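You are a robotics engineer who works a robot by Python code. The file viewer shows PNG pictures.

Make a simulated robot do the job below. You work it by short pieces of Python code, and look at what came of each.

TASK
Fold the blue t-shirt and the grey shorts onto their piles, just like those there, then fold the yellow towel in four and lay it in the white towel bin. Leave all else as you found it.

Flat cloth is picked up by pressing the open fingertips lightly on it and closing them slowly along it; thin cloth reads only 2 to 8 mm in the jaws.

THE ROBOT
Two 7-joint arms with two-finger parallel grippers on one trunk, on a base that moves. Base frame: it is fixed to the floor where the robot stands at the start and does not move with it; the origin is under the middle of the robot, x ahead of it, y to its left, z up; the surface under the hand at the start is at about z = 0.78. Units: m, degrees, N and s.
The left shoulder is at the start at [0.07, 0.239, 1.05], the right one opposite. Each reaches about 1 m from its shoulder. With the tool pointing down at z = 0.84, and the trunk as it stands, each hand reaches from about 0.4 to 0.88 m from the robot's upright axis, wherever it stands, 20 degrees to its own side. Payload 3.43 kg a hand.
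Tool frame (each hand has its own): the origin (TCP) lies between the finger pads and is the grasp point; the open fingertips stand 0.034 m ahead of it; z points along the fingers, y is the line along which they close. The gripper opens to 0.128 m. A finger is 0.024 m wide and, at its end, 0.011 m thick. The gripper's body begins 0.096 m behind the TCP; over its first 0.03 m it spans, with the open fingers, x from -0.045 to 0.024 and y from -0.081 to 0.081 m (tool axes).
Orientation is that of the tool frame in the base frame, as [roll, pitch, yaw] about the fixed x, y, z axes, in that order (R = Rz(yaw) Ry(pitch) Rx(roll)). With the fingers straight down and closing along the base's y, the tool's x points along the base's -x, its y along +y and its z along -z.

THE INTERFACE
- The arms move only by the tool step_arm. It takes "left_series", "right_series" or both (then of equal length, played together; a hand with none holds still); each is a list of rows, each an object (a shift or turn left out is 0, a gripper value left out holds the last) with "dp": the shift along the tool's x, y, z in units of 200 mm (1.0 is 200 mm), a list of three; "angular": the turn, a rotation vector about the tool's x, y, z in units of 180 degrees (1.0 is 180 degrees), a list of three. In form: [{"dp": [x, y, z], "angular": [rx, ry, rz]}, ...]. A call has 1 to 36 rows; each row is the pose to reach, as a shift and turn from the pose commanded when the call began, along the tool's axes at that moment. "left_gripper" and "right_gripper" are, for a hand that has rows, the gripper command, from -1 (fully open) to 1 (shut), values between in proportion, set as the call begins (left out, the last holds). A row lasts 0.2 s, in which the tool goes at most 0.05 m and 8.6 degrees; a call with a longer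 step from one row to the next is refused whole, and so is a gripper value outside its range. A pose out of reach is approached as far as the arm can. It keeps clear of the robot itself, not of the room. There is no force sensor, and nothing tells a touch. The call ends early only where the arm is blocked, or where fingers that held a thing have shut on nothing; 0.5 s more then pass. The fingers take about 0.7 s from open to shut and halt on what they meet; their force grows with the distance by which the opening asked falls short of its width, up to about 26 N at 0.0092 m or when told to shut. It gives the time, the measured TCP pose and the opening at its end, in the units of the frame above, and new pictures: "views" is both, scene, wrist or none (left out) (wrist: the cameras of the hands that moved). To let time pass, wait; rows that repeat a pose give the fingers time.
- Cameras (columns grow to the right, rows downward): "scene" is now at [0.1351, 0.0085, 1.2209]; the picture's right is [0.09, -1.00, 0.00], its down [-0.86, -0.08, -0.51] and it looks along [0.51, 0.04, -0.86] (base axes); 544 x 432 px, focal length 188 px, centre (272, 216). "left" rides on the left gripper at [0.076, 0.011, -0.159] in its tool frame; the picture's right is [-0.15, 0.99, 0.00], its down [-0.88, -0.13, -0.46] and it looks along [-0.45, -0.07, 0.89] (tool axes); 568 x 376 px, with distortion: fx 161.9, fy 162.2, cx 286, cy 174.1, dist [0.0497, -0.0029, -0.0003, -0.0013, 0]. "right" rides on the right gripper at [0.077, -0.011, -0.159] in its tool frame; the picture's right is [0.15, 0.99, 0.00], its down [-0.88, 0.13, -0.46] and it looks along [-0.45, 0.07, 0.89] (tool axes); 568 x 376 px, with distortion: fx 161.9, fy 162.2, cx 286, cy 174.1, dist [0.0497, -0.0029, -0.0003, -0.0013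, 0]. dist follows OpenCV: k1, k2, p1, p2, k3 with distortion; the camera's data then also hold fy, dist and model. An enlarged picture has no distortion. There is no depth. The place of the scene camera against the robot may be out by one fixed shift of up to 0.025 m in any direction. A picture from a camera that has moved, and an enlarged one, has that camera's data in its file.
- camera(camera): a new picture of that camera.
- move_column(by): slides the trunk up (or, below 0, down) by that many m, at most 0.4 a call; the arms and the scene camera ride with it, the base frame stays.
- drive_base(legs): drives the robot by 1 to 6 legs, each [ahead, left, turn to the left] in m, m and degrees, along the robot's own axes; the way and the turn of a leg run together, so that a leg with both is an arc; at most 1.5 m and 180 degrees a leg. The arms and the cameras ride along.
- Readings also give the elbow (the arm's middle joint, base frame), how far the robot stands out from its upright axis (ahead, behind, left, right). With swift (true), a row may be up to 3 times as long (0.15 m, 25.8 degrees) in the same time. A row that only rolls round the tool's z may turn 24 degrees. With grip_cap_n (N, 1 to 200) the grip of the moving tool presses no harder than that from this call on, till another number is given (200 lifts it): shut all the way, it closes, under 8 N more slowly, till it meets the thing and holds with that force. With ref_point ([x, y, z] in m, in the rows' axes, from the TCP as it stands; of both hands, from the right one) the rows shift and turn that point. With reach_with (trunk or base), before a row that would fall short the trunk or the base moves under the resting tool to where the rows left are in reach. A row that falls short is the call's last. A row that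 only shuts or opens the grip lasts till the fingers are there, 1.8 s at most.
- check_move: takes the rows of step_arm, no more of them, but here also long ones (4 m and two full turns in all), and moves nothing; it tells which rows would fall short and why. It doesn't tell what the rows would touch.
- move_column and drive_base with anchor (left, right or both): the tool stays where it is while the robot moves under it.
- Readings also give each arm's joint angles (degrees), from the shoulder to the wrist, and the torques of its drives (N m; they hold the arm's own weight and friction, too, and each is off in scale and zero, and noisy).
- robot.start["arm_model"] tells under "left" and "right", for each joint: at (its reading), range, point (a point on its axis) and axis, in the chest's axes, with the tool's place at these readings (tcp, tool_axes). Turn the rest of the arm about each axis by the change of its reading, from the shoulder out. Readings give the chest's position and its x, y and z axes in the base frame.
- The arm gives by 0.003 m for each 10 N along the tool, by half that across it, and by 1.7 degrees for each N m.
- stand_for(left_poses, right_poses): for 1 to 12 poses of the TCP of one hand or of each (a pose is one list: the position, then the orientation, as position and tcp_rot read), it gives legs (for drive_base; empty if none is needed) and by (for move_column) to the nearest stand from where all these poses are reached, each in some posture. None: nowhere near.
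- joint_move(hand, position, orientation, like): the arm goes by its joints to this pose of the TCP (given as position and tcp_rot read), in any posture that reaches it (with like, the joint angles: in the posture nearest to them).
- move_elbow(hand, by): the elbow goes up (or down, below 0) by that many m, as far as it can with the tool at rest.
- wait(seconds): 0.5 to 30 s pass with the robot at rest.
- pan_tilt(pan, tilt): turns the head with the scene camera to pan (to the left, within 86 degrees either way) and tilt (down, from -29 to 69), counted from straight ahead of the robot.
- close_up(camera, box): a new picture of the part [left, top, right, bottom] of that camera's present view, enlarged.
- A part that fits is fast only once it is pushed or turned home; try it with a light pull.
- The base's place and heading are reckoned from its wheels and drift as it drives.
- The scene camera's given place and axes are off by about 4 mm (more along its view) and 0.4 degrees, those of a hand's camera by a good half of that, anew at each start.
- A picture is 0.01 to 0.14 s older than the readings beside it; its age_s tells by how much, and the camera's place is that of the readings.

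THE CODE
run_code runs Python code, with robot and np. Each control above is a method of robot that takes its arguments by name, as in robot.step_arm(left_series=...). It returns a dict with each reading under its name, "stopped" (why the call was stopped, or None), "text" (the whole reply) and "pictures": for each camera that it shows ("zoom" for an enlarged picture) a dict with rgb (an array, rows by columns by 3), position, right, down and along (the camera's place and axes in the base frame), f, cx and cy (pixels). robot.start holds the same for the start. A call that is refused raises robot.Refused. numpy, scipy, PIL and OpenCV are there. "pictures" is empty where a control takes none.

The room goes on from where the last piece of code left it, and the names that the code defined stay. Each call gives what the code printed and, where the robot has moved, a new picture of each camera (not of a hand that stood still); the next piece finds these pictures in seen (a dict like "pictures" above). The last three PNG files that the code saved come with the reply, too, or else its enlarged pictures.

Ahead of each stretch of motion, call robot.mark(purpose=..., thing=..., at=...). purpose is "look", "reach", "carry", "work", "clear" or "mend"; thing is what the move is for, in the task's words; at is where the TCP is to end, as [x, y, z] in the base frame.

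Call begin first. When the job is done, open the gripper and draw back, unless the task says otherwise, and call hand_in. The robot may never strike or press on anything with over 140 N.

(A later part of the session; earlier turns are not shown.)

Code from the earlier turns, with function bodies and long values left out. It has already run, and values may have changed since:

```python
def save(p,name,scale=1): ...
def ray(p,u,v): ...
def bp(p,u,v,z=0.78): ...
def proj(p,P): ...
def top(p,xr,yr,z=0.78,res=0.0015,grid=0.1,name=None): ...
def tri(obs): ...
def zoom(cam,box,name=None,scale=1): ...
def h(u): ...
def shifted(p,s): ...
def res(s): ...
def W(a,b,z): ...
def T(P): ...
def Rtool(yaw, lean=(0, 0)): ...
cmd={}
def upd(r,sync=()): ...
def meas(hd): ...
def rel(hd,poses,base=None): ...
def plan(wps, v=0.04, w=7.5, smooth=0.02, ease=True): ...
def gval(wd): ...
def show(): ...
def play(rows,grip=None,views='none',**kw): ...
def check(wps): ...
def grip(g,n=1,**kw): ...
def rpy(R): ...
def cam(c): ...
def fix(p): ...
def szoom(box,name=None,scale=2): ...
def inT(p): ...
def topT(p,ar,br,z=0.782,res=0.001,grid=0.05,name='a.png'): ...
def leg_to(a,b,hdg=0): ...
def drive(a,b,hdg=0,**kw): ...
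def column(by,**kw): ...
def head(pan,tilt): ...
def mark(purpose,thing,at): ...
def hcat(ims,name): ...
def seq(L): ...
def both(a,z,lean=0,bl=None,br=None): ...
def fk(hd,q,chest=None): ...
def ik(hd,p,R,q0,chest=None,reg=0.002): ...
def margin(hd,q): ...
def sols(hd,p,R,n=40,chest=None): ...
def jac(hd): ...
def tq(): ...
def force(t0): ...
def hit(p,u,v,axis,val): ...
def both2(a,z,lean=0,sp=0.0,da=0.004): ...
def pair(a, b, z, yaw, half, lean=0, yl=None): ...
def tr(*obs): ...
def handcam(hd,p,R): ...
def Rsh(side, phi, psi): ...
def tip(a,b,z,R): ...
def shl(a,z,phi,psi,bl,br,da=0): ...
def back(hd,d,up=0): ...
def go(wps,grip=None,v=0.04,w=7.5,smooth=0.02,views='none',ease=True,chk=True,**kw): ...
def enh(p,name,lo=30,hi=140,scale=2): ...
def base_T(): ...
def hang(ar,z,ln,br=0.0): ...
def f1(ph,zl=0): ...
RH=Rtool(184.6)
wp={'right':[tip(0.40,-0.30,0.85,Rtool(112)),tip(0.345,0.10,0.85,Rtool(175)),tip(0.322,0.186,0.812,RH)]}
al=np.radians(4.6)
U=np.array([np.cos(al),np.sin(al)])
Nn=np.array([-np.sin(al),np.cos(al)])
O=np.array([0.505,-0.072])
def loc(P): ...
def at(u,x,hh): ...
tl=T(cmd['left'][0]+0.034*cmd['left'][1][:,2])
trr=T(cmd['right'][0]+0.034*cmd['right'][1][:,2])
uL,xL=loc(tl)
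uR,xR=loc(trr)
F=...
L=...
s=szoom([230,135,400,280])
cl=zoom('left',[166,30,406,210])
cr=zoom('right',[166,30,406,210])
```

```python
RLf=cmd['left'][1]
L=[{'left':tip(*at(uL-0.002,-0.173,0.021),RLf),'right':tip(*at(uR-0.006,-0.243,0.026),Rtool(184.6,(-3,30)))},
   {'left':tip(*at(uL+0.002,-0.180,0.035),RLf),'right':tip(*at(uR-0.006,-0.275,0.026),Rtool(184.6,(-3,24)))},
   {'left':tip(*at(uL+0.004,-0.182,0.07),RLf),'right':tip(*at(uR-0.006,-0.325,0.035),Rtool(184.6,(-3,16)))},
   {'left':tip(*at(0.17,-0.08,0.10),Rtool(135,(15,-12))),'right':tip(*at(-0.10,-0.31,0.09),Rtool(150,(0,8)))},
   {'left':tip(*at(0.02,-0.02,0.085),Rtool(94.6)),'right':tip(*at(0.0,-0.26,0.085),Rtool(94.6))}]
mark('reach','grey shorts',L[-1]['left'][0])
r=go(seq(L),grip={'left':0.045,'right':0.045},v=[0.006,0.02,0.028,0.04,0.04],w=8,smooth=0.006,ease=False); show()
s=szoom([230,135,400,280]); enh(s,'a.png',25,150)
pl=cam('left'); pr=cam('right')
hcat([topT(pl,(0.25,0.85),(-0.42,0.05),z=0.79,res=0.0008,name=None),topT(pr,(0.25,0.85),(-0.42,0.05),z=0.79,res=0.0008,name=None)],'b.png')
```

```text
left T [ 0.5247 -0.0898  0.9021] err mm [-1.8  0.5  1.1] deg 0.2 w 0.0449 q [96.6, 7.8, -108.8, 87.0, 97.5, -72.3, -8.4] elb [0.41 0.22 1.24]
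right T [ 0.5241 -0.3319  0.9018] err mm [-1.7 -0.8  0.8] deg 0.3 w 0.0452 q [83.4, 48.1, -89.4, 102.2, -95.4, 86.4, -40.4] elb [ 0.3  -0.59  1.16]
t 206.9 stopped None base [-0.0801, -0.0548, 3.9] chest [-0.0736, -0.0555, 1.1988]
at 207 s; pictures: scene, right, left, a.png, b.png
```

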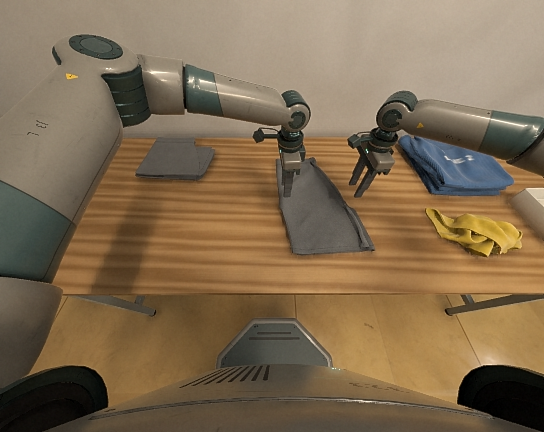

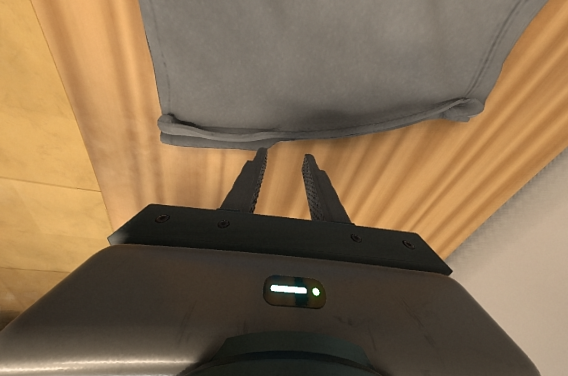

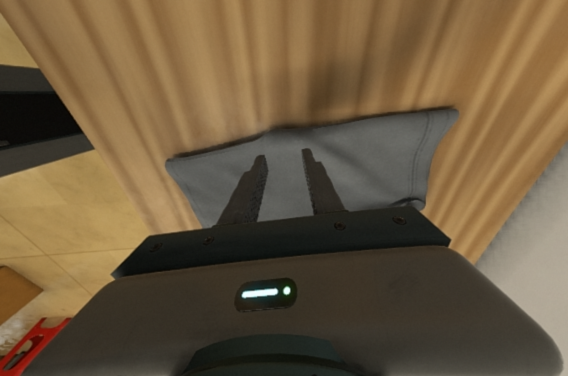

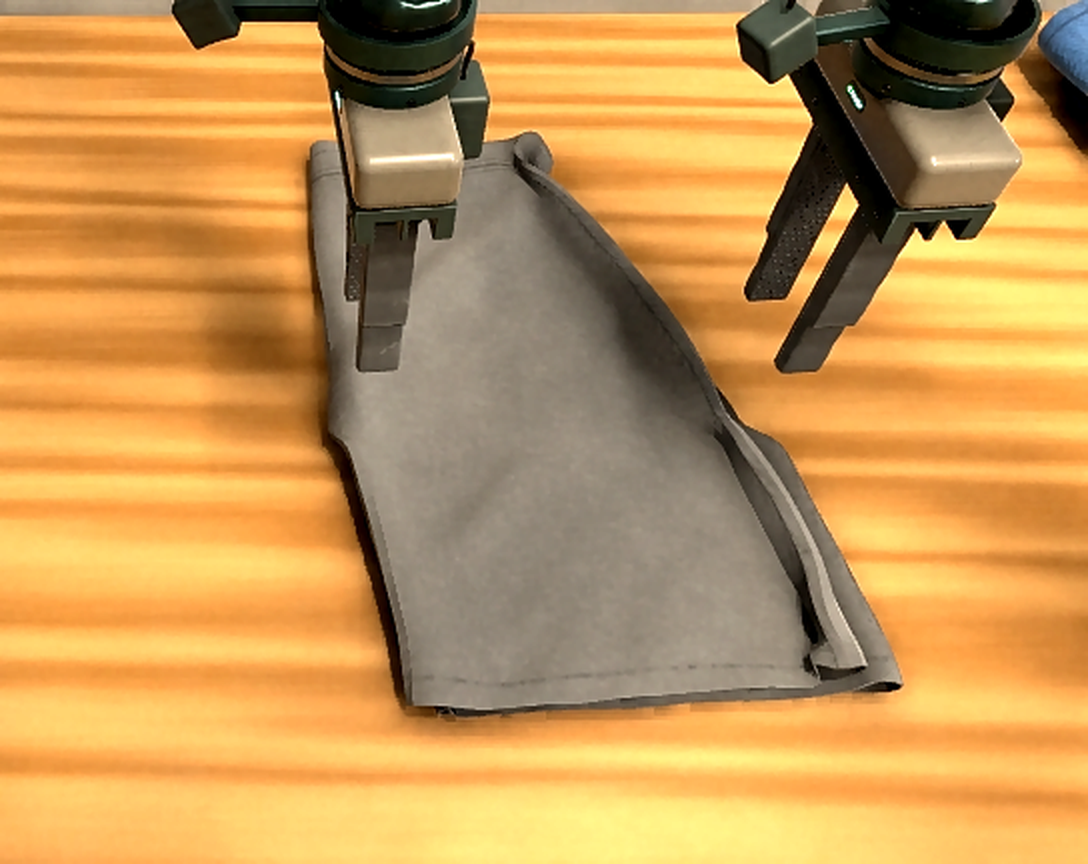

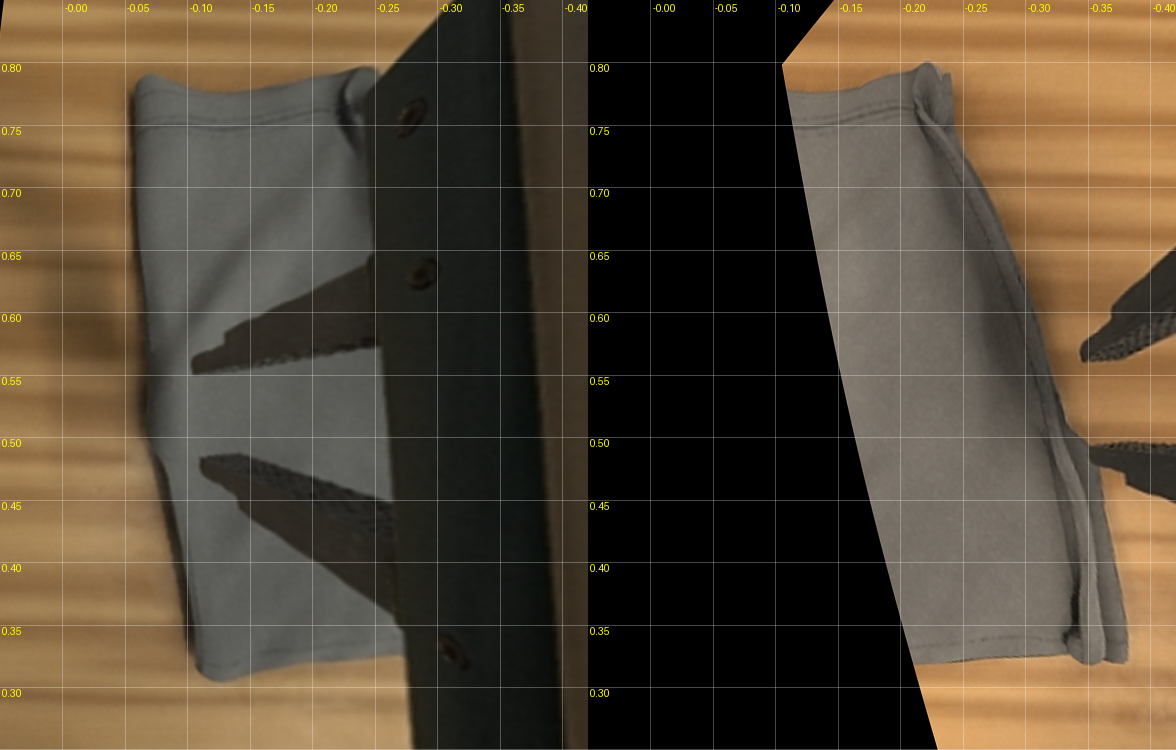

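```python
RP=Rtool(94.6)
def rt(a,b,z,yaw): return tip(a,b,z,Rtool(yaw))
lp=lambda hh: tip(*at(0.012,-0.026,hh),RP)
L=[{'left':lp(0.03),'right':rt(0.675,-0.238,0.835,117)},
   {'left':lp(0.004),'right':rt(0.680,-0.228,0.7905,117)},
   {'left':lp(0.004),'right':rt(0.648,-0.295,0.7895,117)},
   {'left':lp(0.004),'right':rt(0.63,-0.315,0.825,115)},
   {'left':lp(0.004),'right':rt(0.44,-0.295,0.83,101)},
   {'left':lp(0.004),'right':rt(0.428,-0.292,0.7905,100)},
   {'left':lp(0.004),'right':rt(0.415,-0.368,0.7895,100)},
   {'left':lp(0.004),'right':rt(0.42,-0.38,0.83,99)},
   {'left':lp(0.004),'right':tip(*at(0.012,-0.235,0.06),RP)}]
mark('work','grey shorts',L[-1]['right'][0])
r=go(seq(L),grip={'left':0.062,'right':0.12},v=[0.04,0.015,0.018,0.028,0.045,0.018,0.018,0.028,0.04],w=8,smooth=0.004); show()
s=szoom([230,135,400,280]); enh(s,'a.png',25,150)
pr=cam('right')
topT(pr,(0.25,0.85),(-0.42,0.05),z=0.79,res=0.0008,name='b.png')
```

```text
left T [ 0.5177 -0.0968  0.8213] err mm [-1.4  0.2  1.3] deg 0.2 w 0.0619 q [90.0, 5.7, -112.5, 84.4, 91.9, -67.4, -7.0] elb [0.42 0.2  1.19]
right T [ 0.5344 -0.3057  0.877 ] err mm [-1.4 -0.5  1. ] deg 0.2 w 0.1199 q [80.6, 44.2, -89.1, 99.5, -97.7, 85.5, -39.1] elb [ 0.31 -0.56  1.15]
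t 213.6 stopped None base [-0.0801, -0.0549, 3.9] chest [-0.0735, -0.0553, 1.1995]
at 214 s; pictures: scene, right, left, a.png, b.png
```

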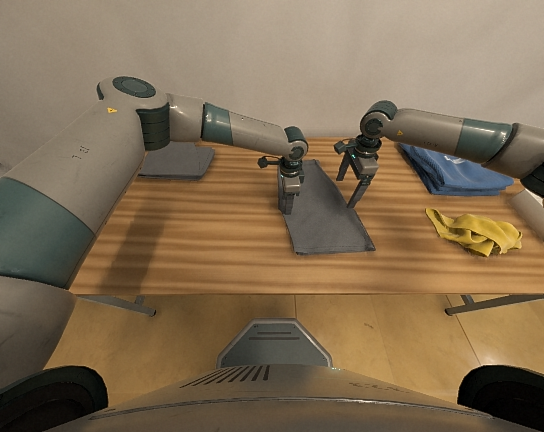

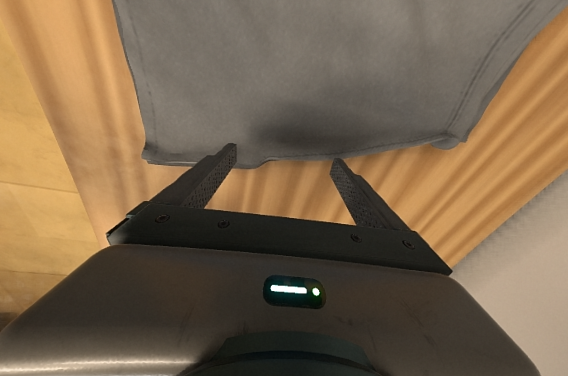

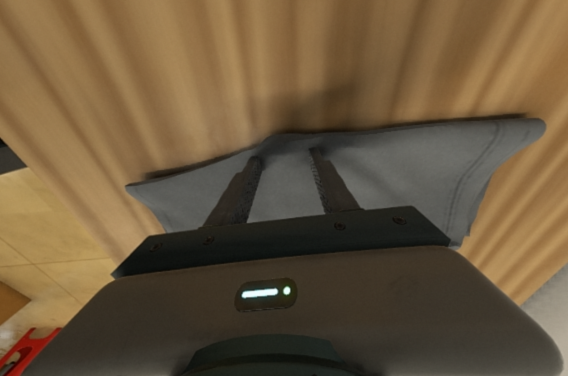

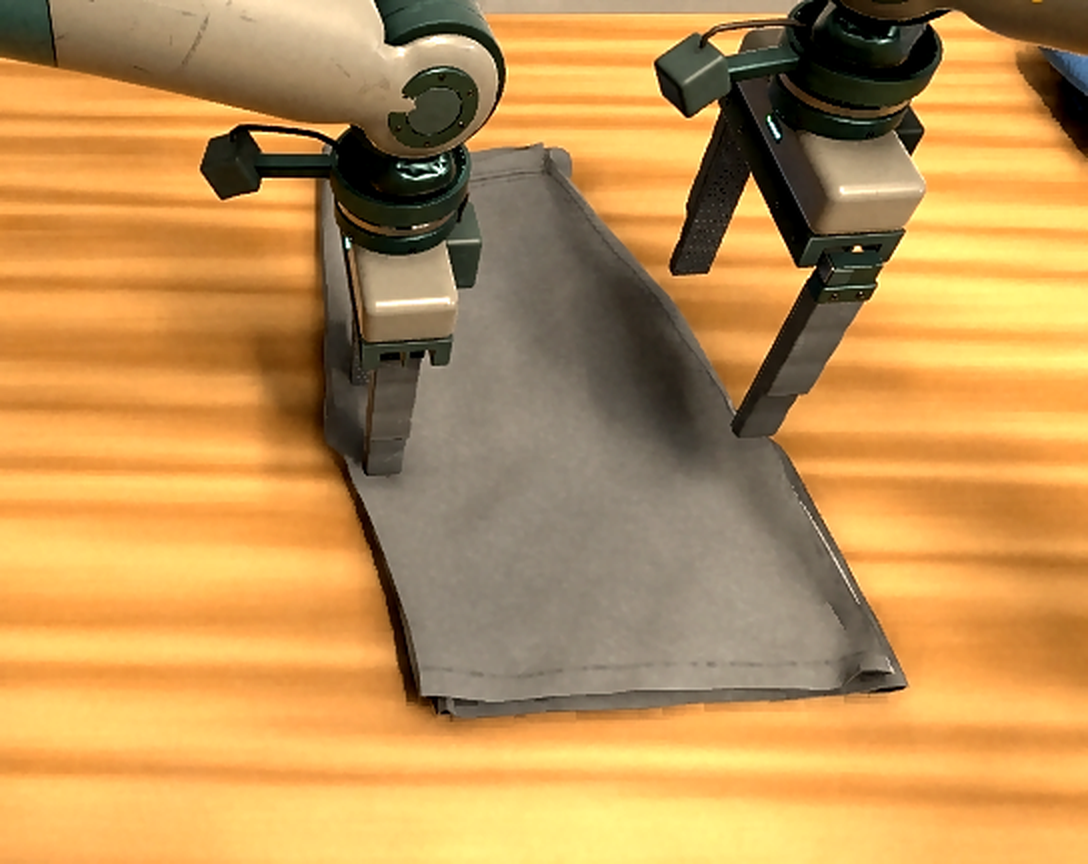

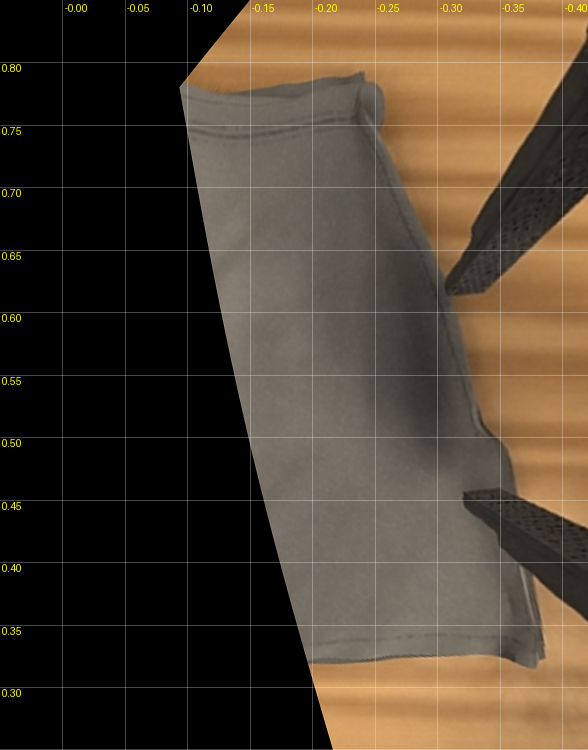

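```python
def two(hh,xl=-0.026,xr=-0.222): return {'left':tip(*at(0.012,xl,hh),RP),'right':tip(*at(0.012,xr,hh),RP)}
a_=two(0.004); a_['right']=two(0.02)['right']
mark('work','grey shorts',two(0.0)['right'][0])
r=go(seq([a_,two(-0.0005)]),grip={'right':0.062},v=[0.02,0.009],smooth=0,ease=False); show()
r=grip({'left':0.0,'right':0.0},grip_cap_n=7.5); show()
a=zoom('left',[206,90,366,200]); b=zoom('right',[206,90,366,200])
hcat([enh(a,None,20,130,1),enh(b,None,30,160,1)],'a.png')
s=szoom([230,135,400,280]); enh(s,'b.png',25,150)
```

```text
left T [ 0.5178 -0.0966  0.8191] err mm [-1.2  0.4  3.6] deg 0.2 w 0.0619 q [89.7, 5.6, -112.5, 84.1, 91.7, -67.3, -7.2] elb [0.42 0.2  1.18]
right T [ 0.533  -0.2923  0.8191] err mm [-1.8 -0.   3.6] deg 0.2 w 0.0619 q [76.5, 41.9, -91.8, 97.1, -101.5, 80.4, -38.4] elb [ 0.32 -0.55  1.12]
t 215.1 stopped None base [-0.0801, -0.0549, 3.9] chest [-0.0747, -0.0554, 1.1994]
left T [ 0.5165 -0.0975  0.8194] err mm [-2.5 -0.5  3.9] deg 0.3 w 0.0162 q [90.2, 5.3, -113.3, 84.0, 92.6, -66.7, -7.5] elb [0.42 0.2  1.19]
right T [ 0.5337 -0.2923  0.8193] err mm [-1.1  0.1  3.8] deg 0.4 w 0.0138 q [76.4, 42.0, -91.6, 97.1, -101.7, 80.3, -38.1] elb [ 0.32 -0.55  1.12]
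t 220.1 stopped None base [-0.0801, -0.0548, 3.9] chest [-0.0749, -0.0552, 1.1997]
at 220 s; pictures: scene, right, left, a.png, b.png
```

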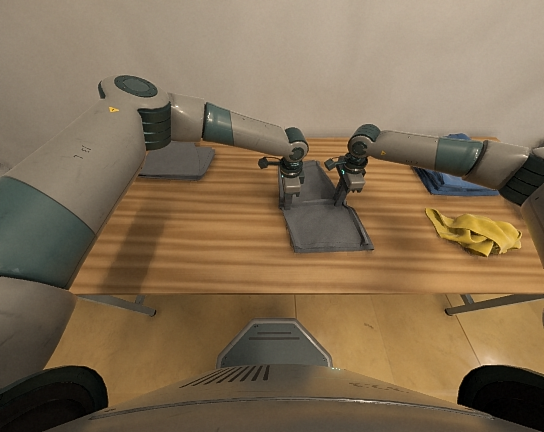

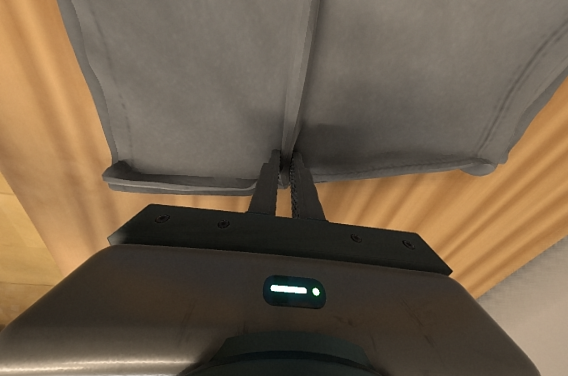

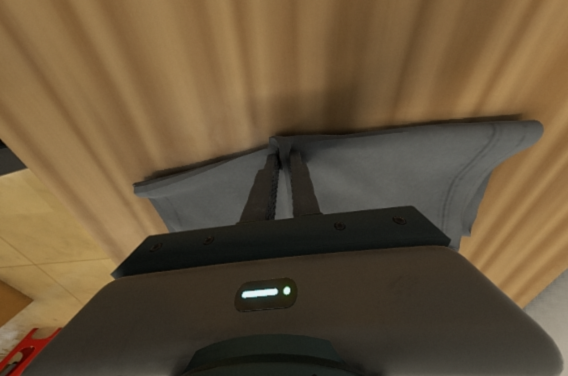

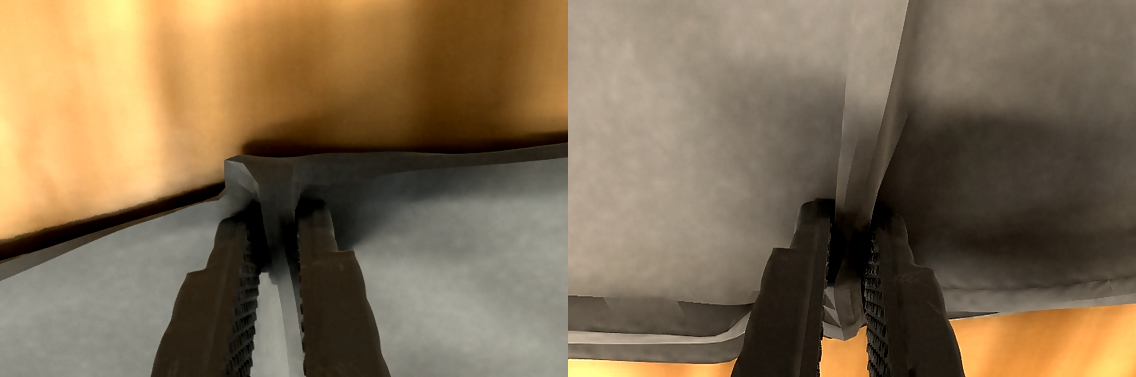

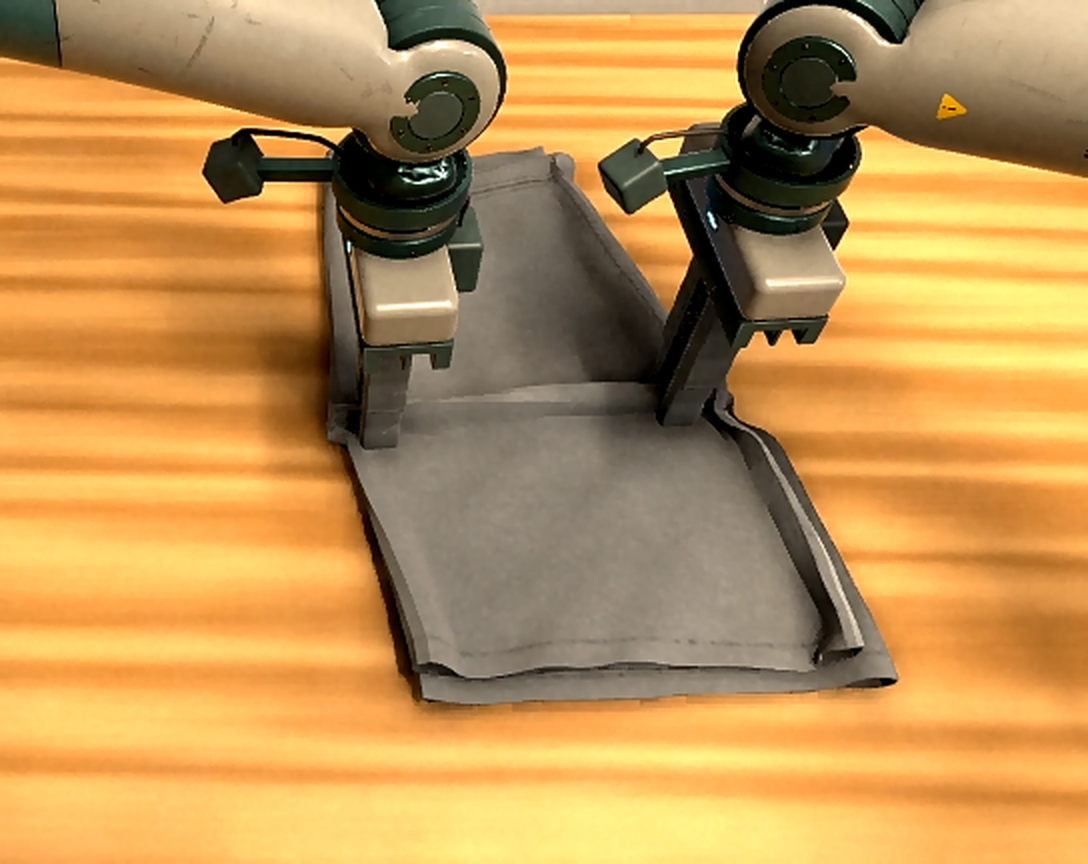

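```python
mark('carry','grey shorts',two(0.10)['right'][0])
r=go(seq([two(0.012),two(0.10)]),grip={'left':0,'right':0},v=[0.006,0.025],smooth=0.003,ease=False,grip_cap_n=200); show()
s=szoom([230,120,400,265]); enh(s,'a.png',25,150)
b=zoom('right',[166,40,406,210]); enh(b,'b.png',30,160)
```

```text
left T [ 0.5179 -0.0975  0.9164] err mm [-1.1 -0.5  0.4] deg 0.3 w 0.0049 q [98.0, 7.2, -108.6, 87.9, 98.7, -72.7, -7.7] elb [0.41 0.21 1.25]
right T [ 0.5326 -0.2931  0.9166] err mm [-2.1 -0.8  0.6] deg 0.3 w 0.0049 q [83.9, 43.5, -87.9, 101.2, -95.0, 88.5, -37.1] elb [ 0.32 -0.56  1.17]
t 222.0 stopped None base [-0.0802, -0.0548, 3.9] chest [-0.0732, -0.0555, 1.2]
at 222 s; pictures: scene, right, left, a.png, b.png
```

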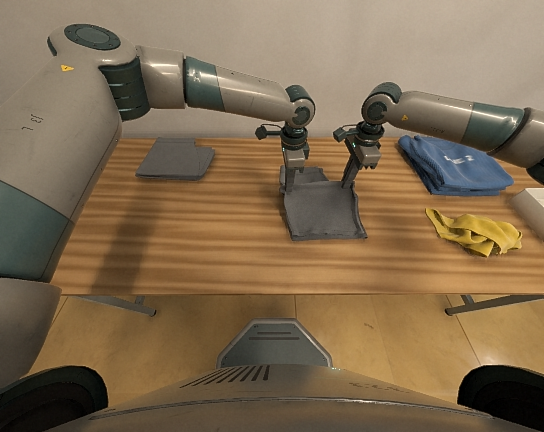

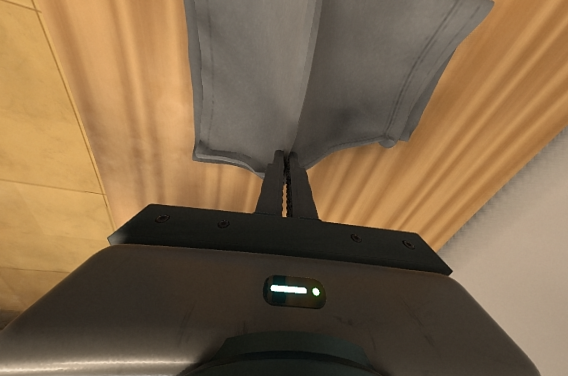

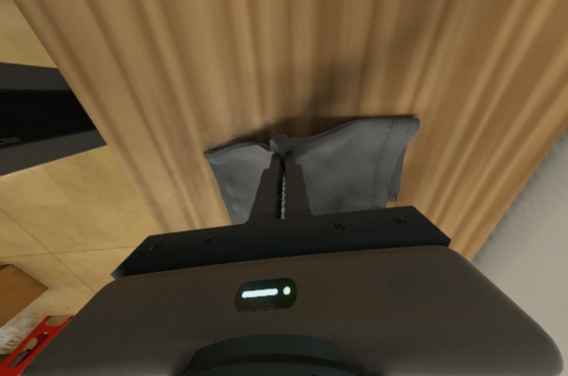

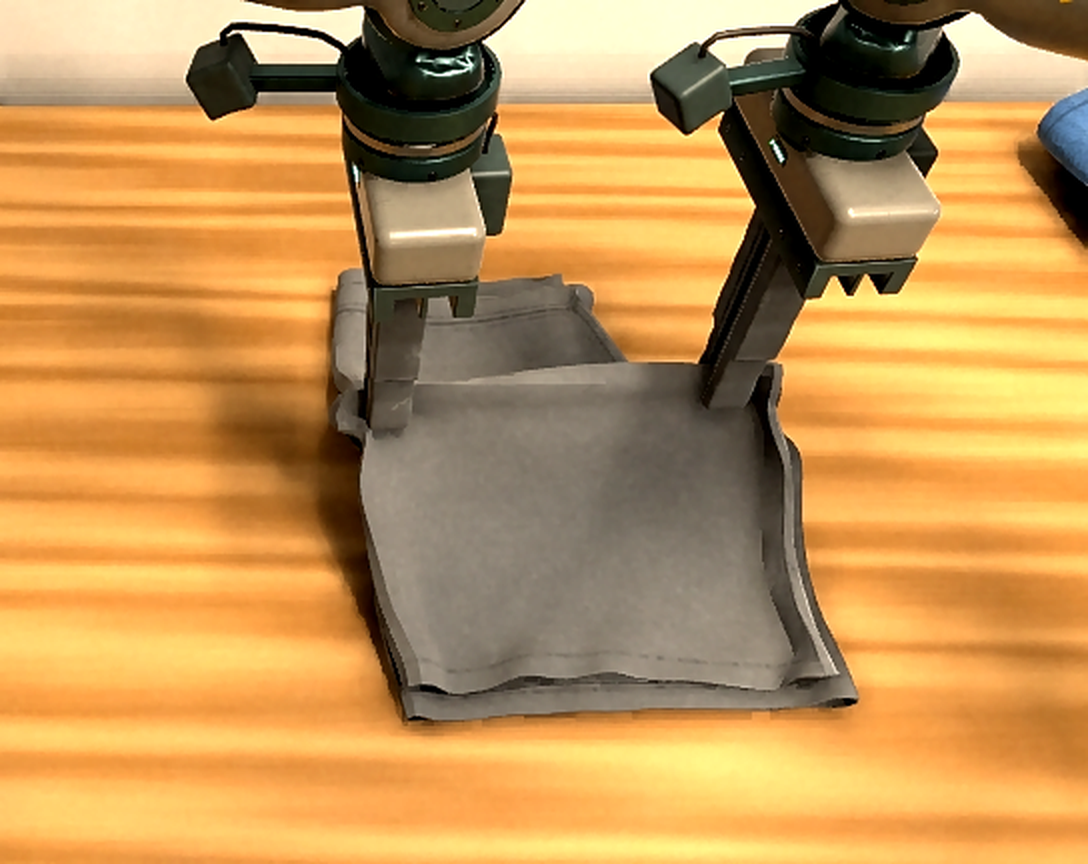

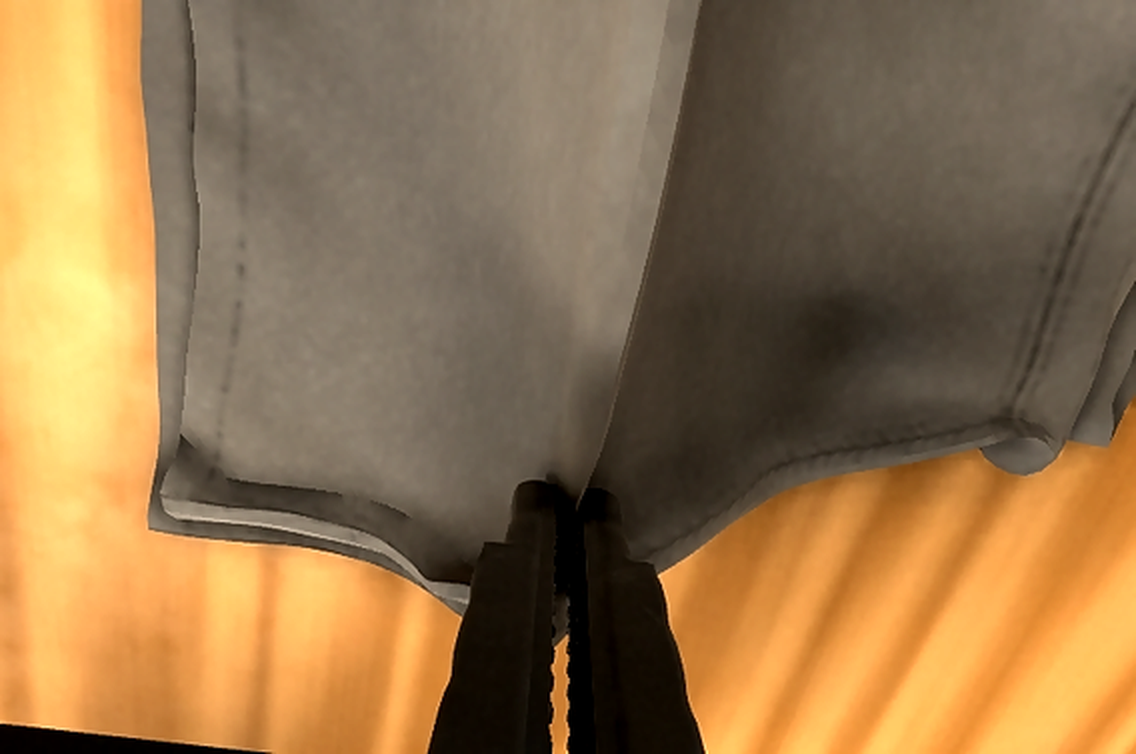

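```python
a0,b0=base_T()
def prt(a,b,z,yaw,half,lean=0):
    d=pair(a,b,z,yaw,half,lean); return {hd:(p-0.034*R[:,2],R) for hd,(p,R) in d.items()}   # by fingertips
cx_,cy_,_=at(0.012,-0.124,0)
L=[prt(cx_,cy_,1.04,94.6,0.0985),prt(cx_+0.03,cy_+0.04,1.095,93,0.0985,10),prt(a0+0.70,b0,1.105,90,0.0985,28)]
mark('carry','grey shorts',W(0.73,0.512,1.13))
r=go(seq(L),v=0.032,w=6)
r=drive(0.04,0.41); show()
s=szoom([200,80,350,230]); enh(s,'a.png',25,150)
a=zoom('left',[166,60,366,220]); enh(a,'b.png',20,130)
b=zoom('right',[166,0,366,200]); enh(b,'c.png',30,160)
```

```text
left T [0.7201 0.4955 1.1363] err mm [0. 0. 0.] deg 0.0 w 0.0049 q [117.1, 27.0, -104.7, 102.3, 85.9, -75.3, -14.2] elb [0.47 0.81 1.37]
right T [0.719  0.2987 1.1365] err mm [0. 0. 0.] deg 0.0 w 0.0049 q [101.5, 28.3, -82.8, 102.6, -104.4, 92.0, -16.8] elb [ 0.49 -0.01  1.28]
t 228.3 stopped None base [0.0158, 0.4033, 3.5] chest [0.0185, 0.4026, 1.1994]
at 230 s; pictures: scene, right, left, a.png, b.png, c.png
```

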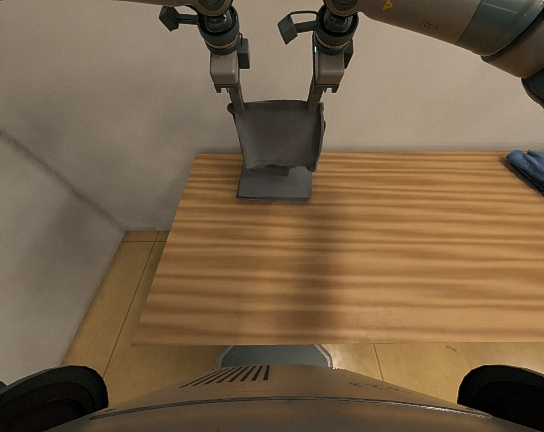

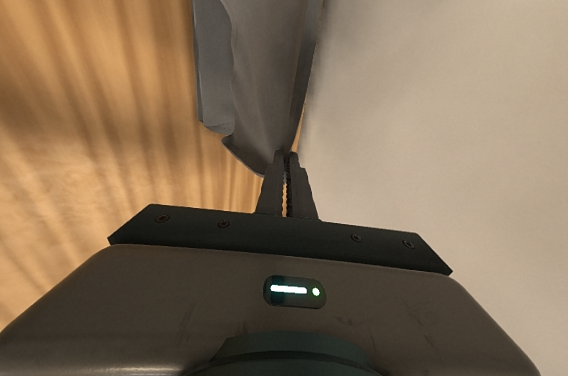

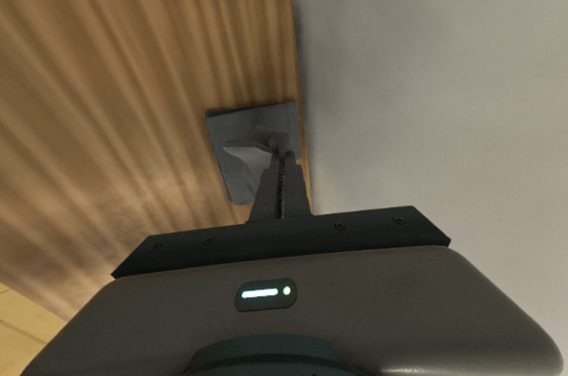

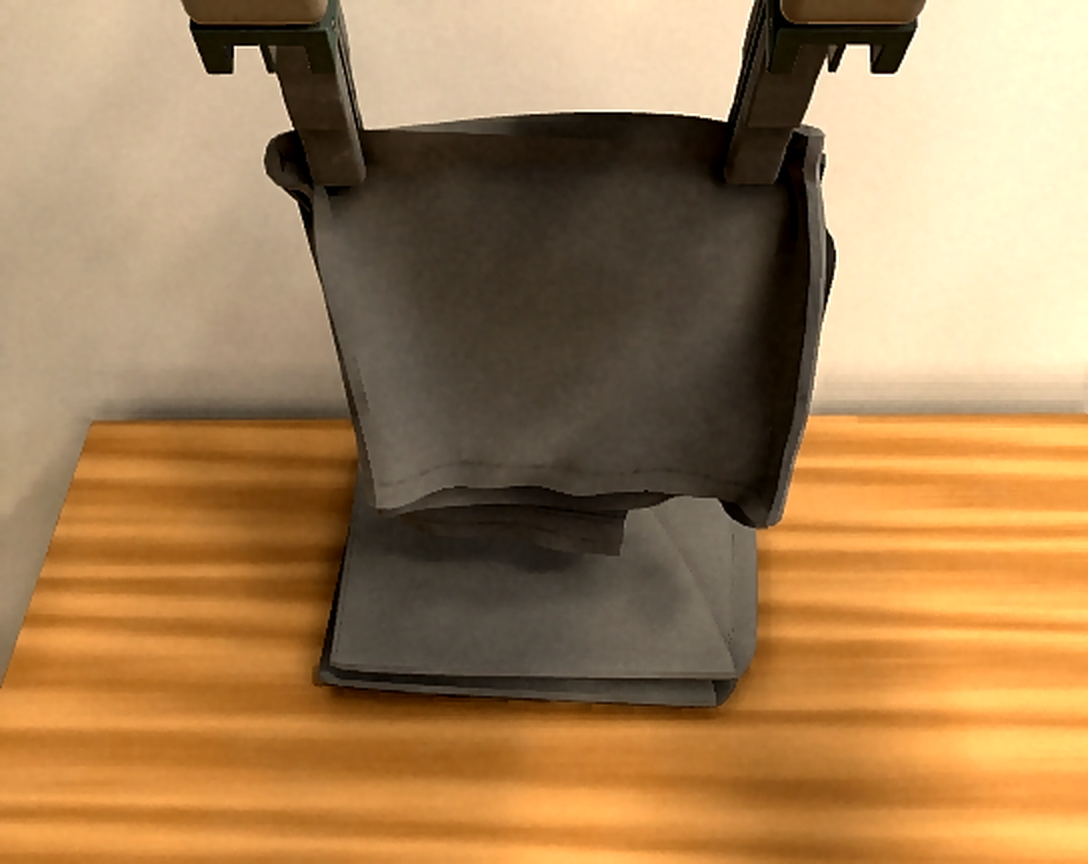

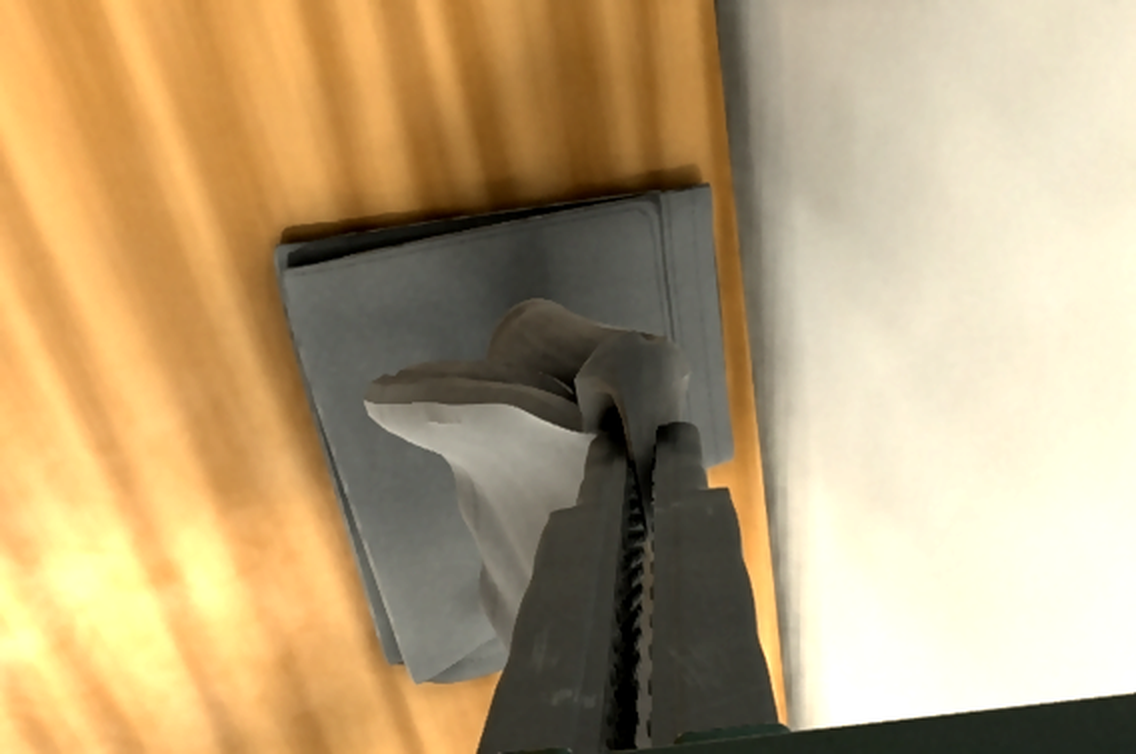

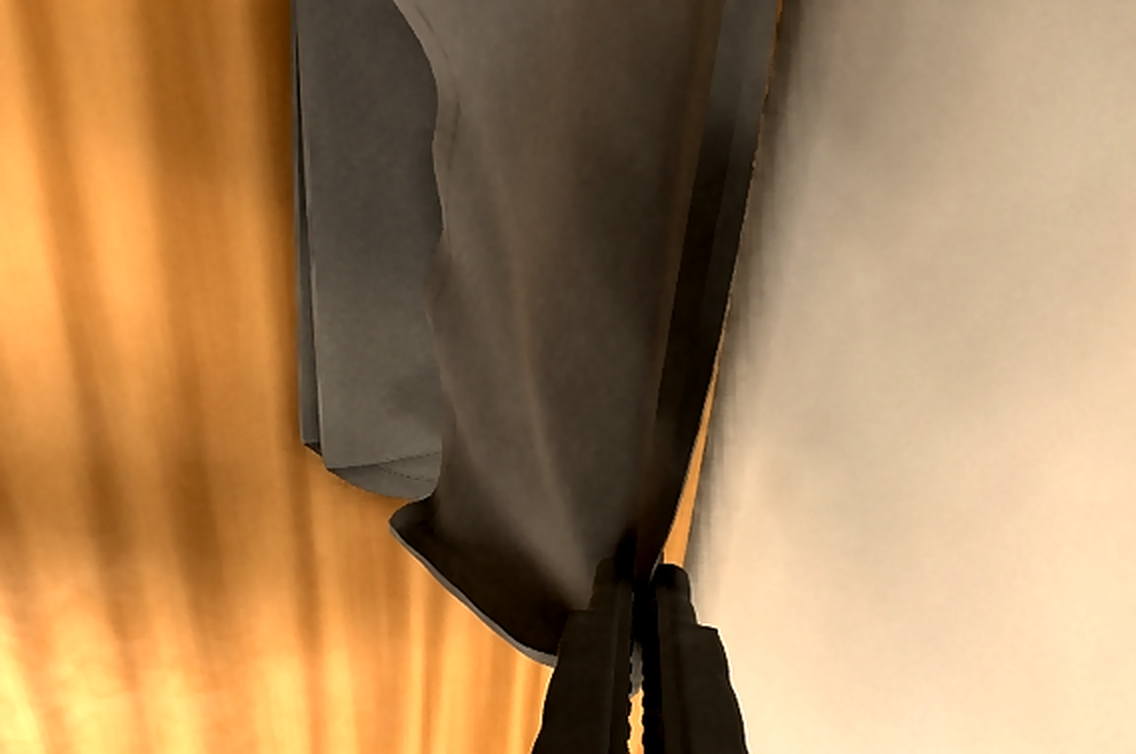

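```python
print('pile nearL',tr((s,331,668),(a,288,269)),'nearR',tr((s,733,678),(a,416,682),(b,327,467)))
print('low nearL',tr((s,320,683),(a,277,247)),'nearR',tr((s,716,706),(a,388,663),(b,304,444)))
print('waist L',hit(a,h(710),h(185),2,0.808).round(3),'waist R',hit(a,h(733),h(462),2,0.808).round(3))
print('hem in',tr((s,378,508),(a,364,402)),'hem out',tr((s,775,524),(b,390,522)))
print('waist end',hit(a,h(535),h(298),2,0.865).round(3),hit(s,h(620),h(555),0,0.76).round(3))
```

```text
pile nearL (array([0.677, 0.542, 0.807]), 1.3) nearR (array([0.665, 0.269, 0.807]), 1.5)
low nearL (array([0.676, 0.552, 0.791]), 0.9) nearR (array([0.654, 0.28 , 0.79 ]), 1.8)
waist L [0.939 0.539 0.808] waist R [0.932 0.347 0.808]
hem in (array([0.682, 0.495, 0.943]), 0.9) hem out (array([0.685, 0.264, 0.926]), 2.8)
waist end [0.789 0.506 0.865] [0.76  0.343 0.831]
at 230 s; pictures: none, as the robot has not moved
```

```python
bc=0.409; yw=87.8; hf=0.0985
L=[prt(0.885,bc-0.008,1.10,yw,hf,40),prt(0.912,bc-0.009,1.075,yw,hf,42),prt(0.895,bc-0.008,1.005,yw,hf,42),prt(0.855,bc-0.006,0.978,yw,hf,42),prt(0.735,bc-0.002,0.866,yw,hf,42),prt(0.692,bc,0.832,yw,hf,42)]
mark('carry','grey shorts',L[-1]['left'][0])
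r=go(seq(L),v=[0.03,0.02,0.02,0.022,0.022,0.02],w=5,smooth=0.008); show()
s=szoom([215,135,335,230]); enh(s,'a.png',35,140)
topT(s,(0.6,1.0),(0.18,0.62),z=0.82,res=0.0006,name='b.png')
```

```text
left T [0.6736 0.5096 0.857 ] err mm [ 0.6  1.3 -0.3] deg 0.1 w 0.0049 q [88.4, 29.1, -117.1, 118.8, 29.9, -73.6, 17.2] elb [0.5  0.82 1.18]
right T [0.6661 0.3132 0.8579] err mm [0.6 1.8 0.6] deg 0.3 w 0.0049 q [74.7, 28.4, -99.3, 118.0, -152.0, 86.6, 8.1] elb [ 0.48 -0.01  1.09]
t 235.0 stopped None base [0.0159, 0.4036, 3.5] chest [0.0185, 0.4045, 1.2019]
at 235 s; pictures: scene, right, left, a.png, b.png
```

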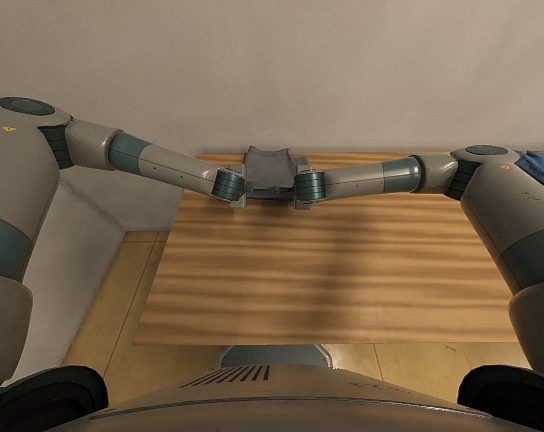

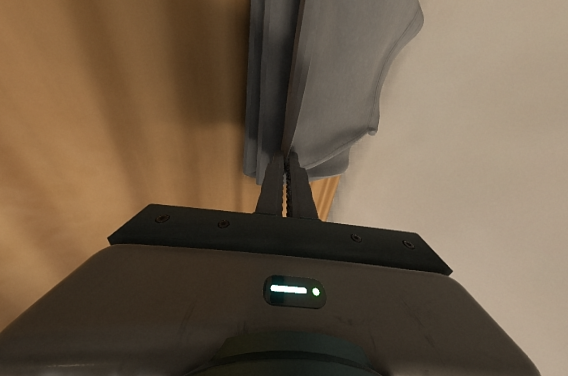

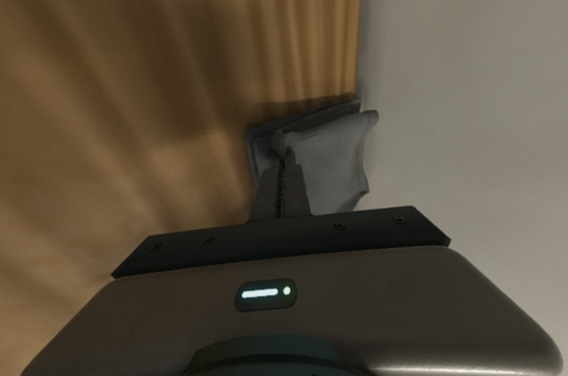

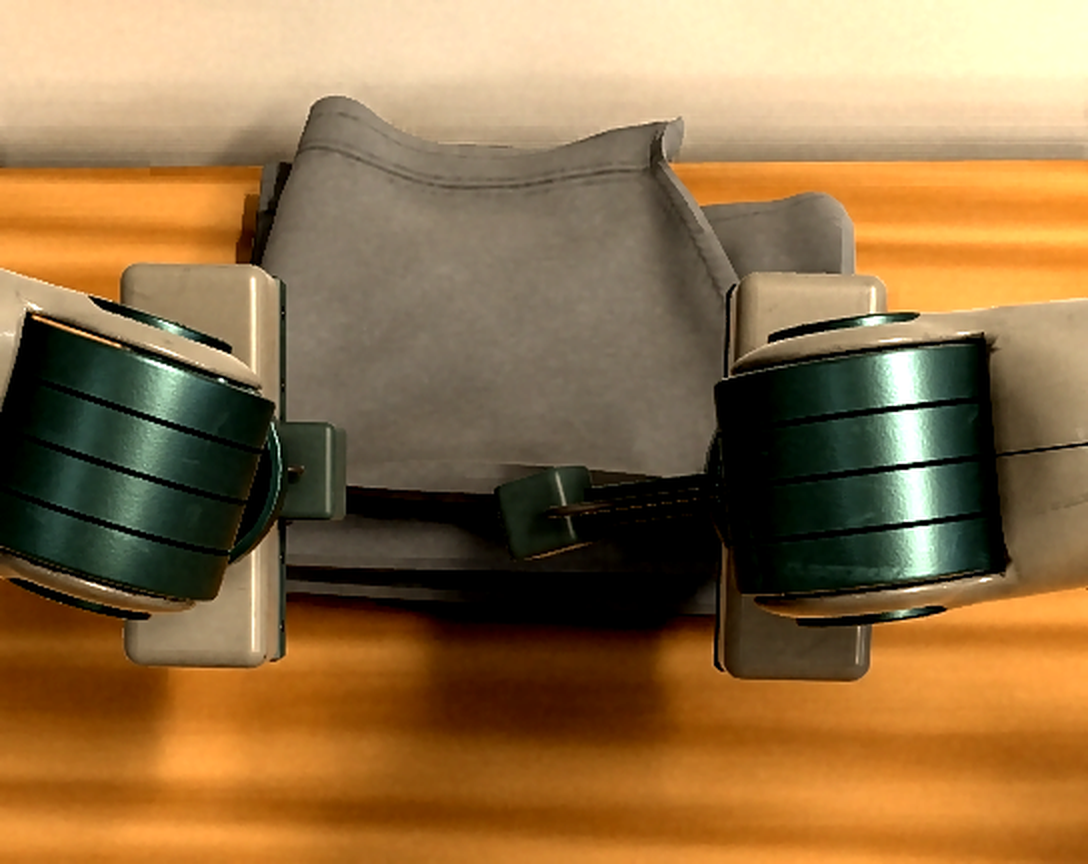

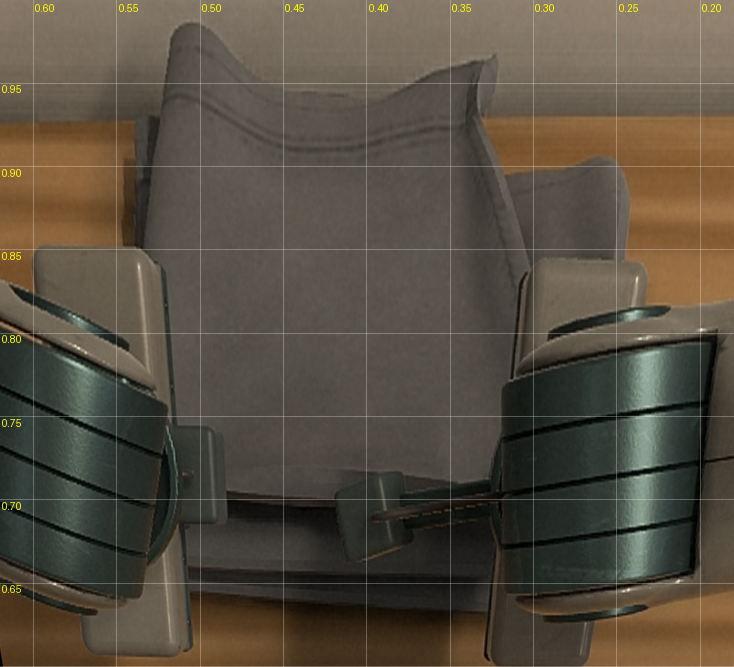

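```python
L=[prt(0.691,bc,0.833,yw,hf,42),prt(0.682,bc,0.840,yw,hf,42),prt(0.645,bc,0.875,yw,hf+0.003,40),prt(0.66,bc,0.97,yw,0.19,25)]
mark('clear','grey shorts',L[-1]['left'][0])
r=go(seq(L),grip={'left':0.034,'right':0.034},v=[0.002,0.01,0.03,0.04],ease=False,smooth=0.008); show()
s=szoom([220,135,330,215]); enh(s,'a.png',35,140)
a=zoom('left',[200,70,380,220]); enh(a,'b.png',20,130)
b=zoom('right',[200,0,400,170]); enh(b,'c.png',30,160)
```

```text
left T [0.6529 0.5999 1.0005] err mm [-0.   0.4 -0.3] deg 0.4 w 0.034 q [108.9, 43.2, -112.0, 121.1, 71.7, -69.1, -9.9] elb [0.43 0.91 1.3 ]
right T [0.6383 0.2195 1.0002] err mm [-0.1 -0.2 -0.6] deg 0.2 w 0.034 q [89.6, 42.3, -86.8, 123.1, -113.9, 89.2, -7.6] elb [ 0.45 -0.1   1.2 ]
t 237.7 stopped None base [0.0159, 0.4036, 3.5] chest [0.018, 0.4044, 1.2001]
at 238 s; pictures: scene, right, left, a.png, b.png, c.png
```

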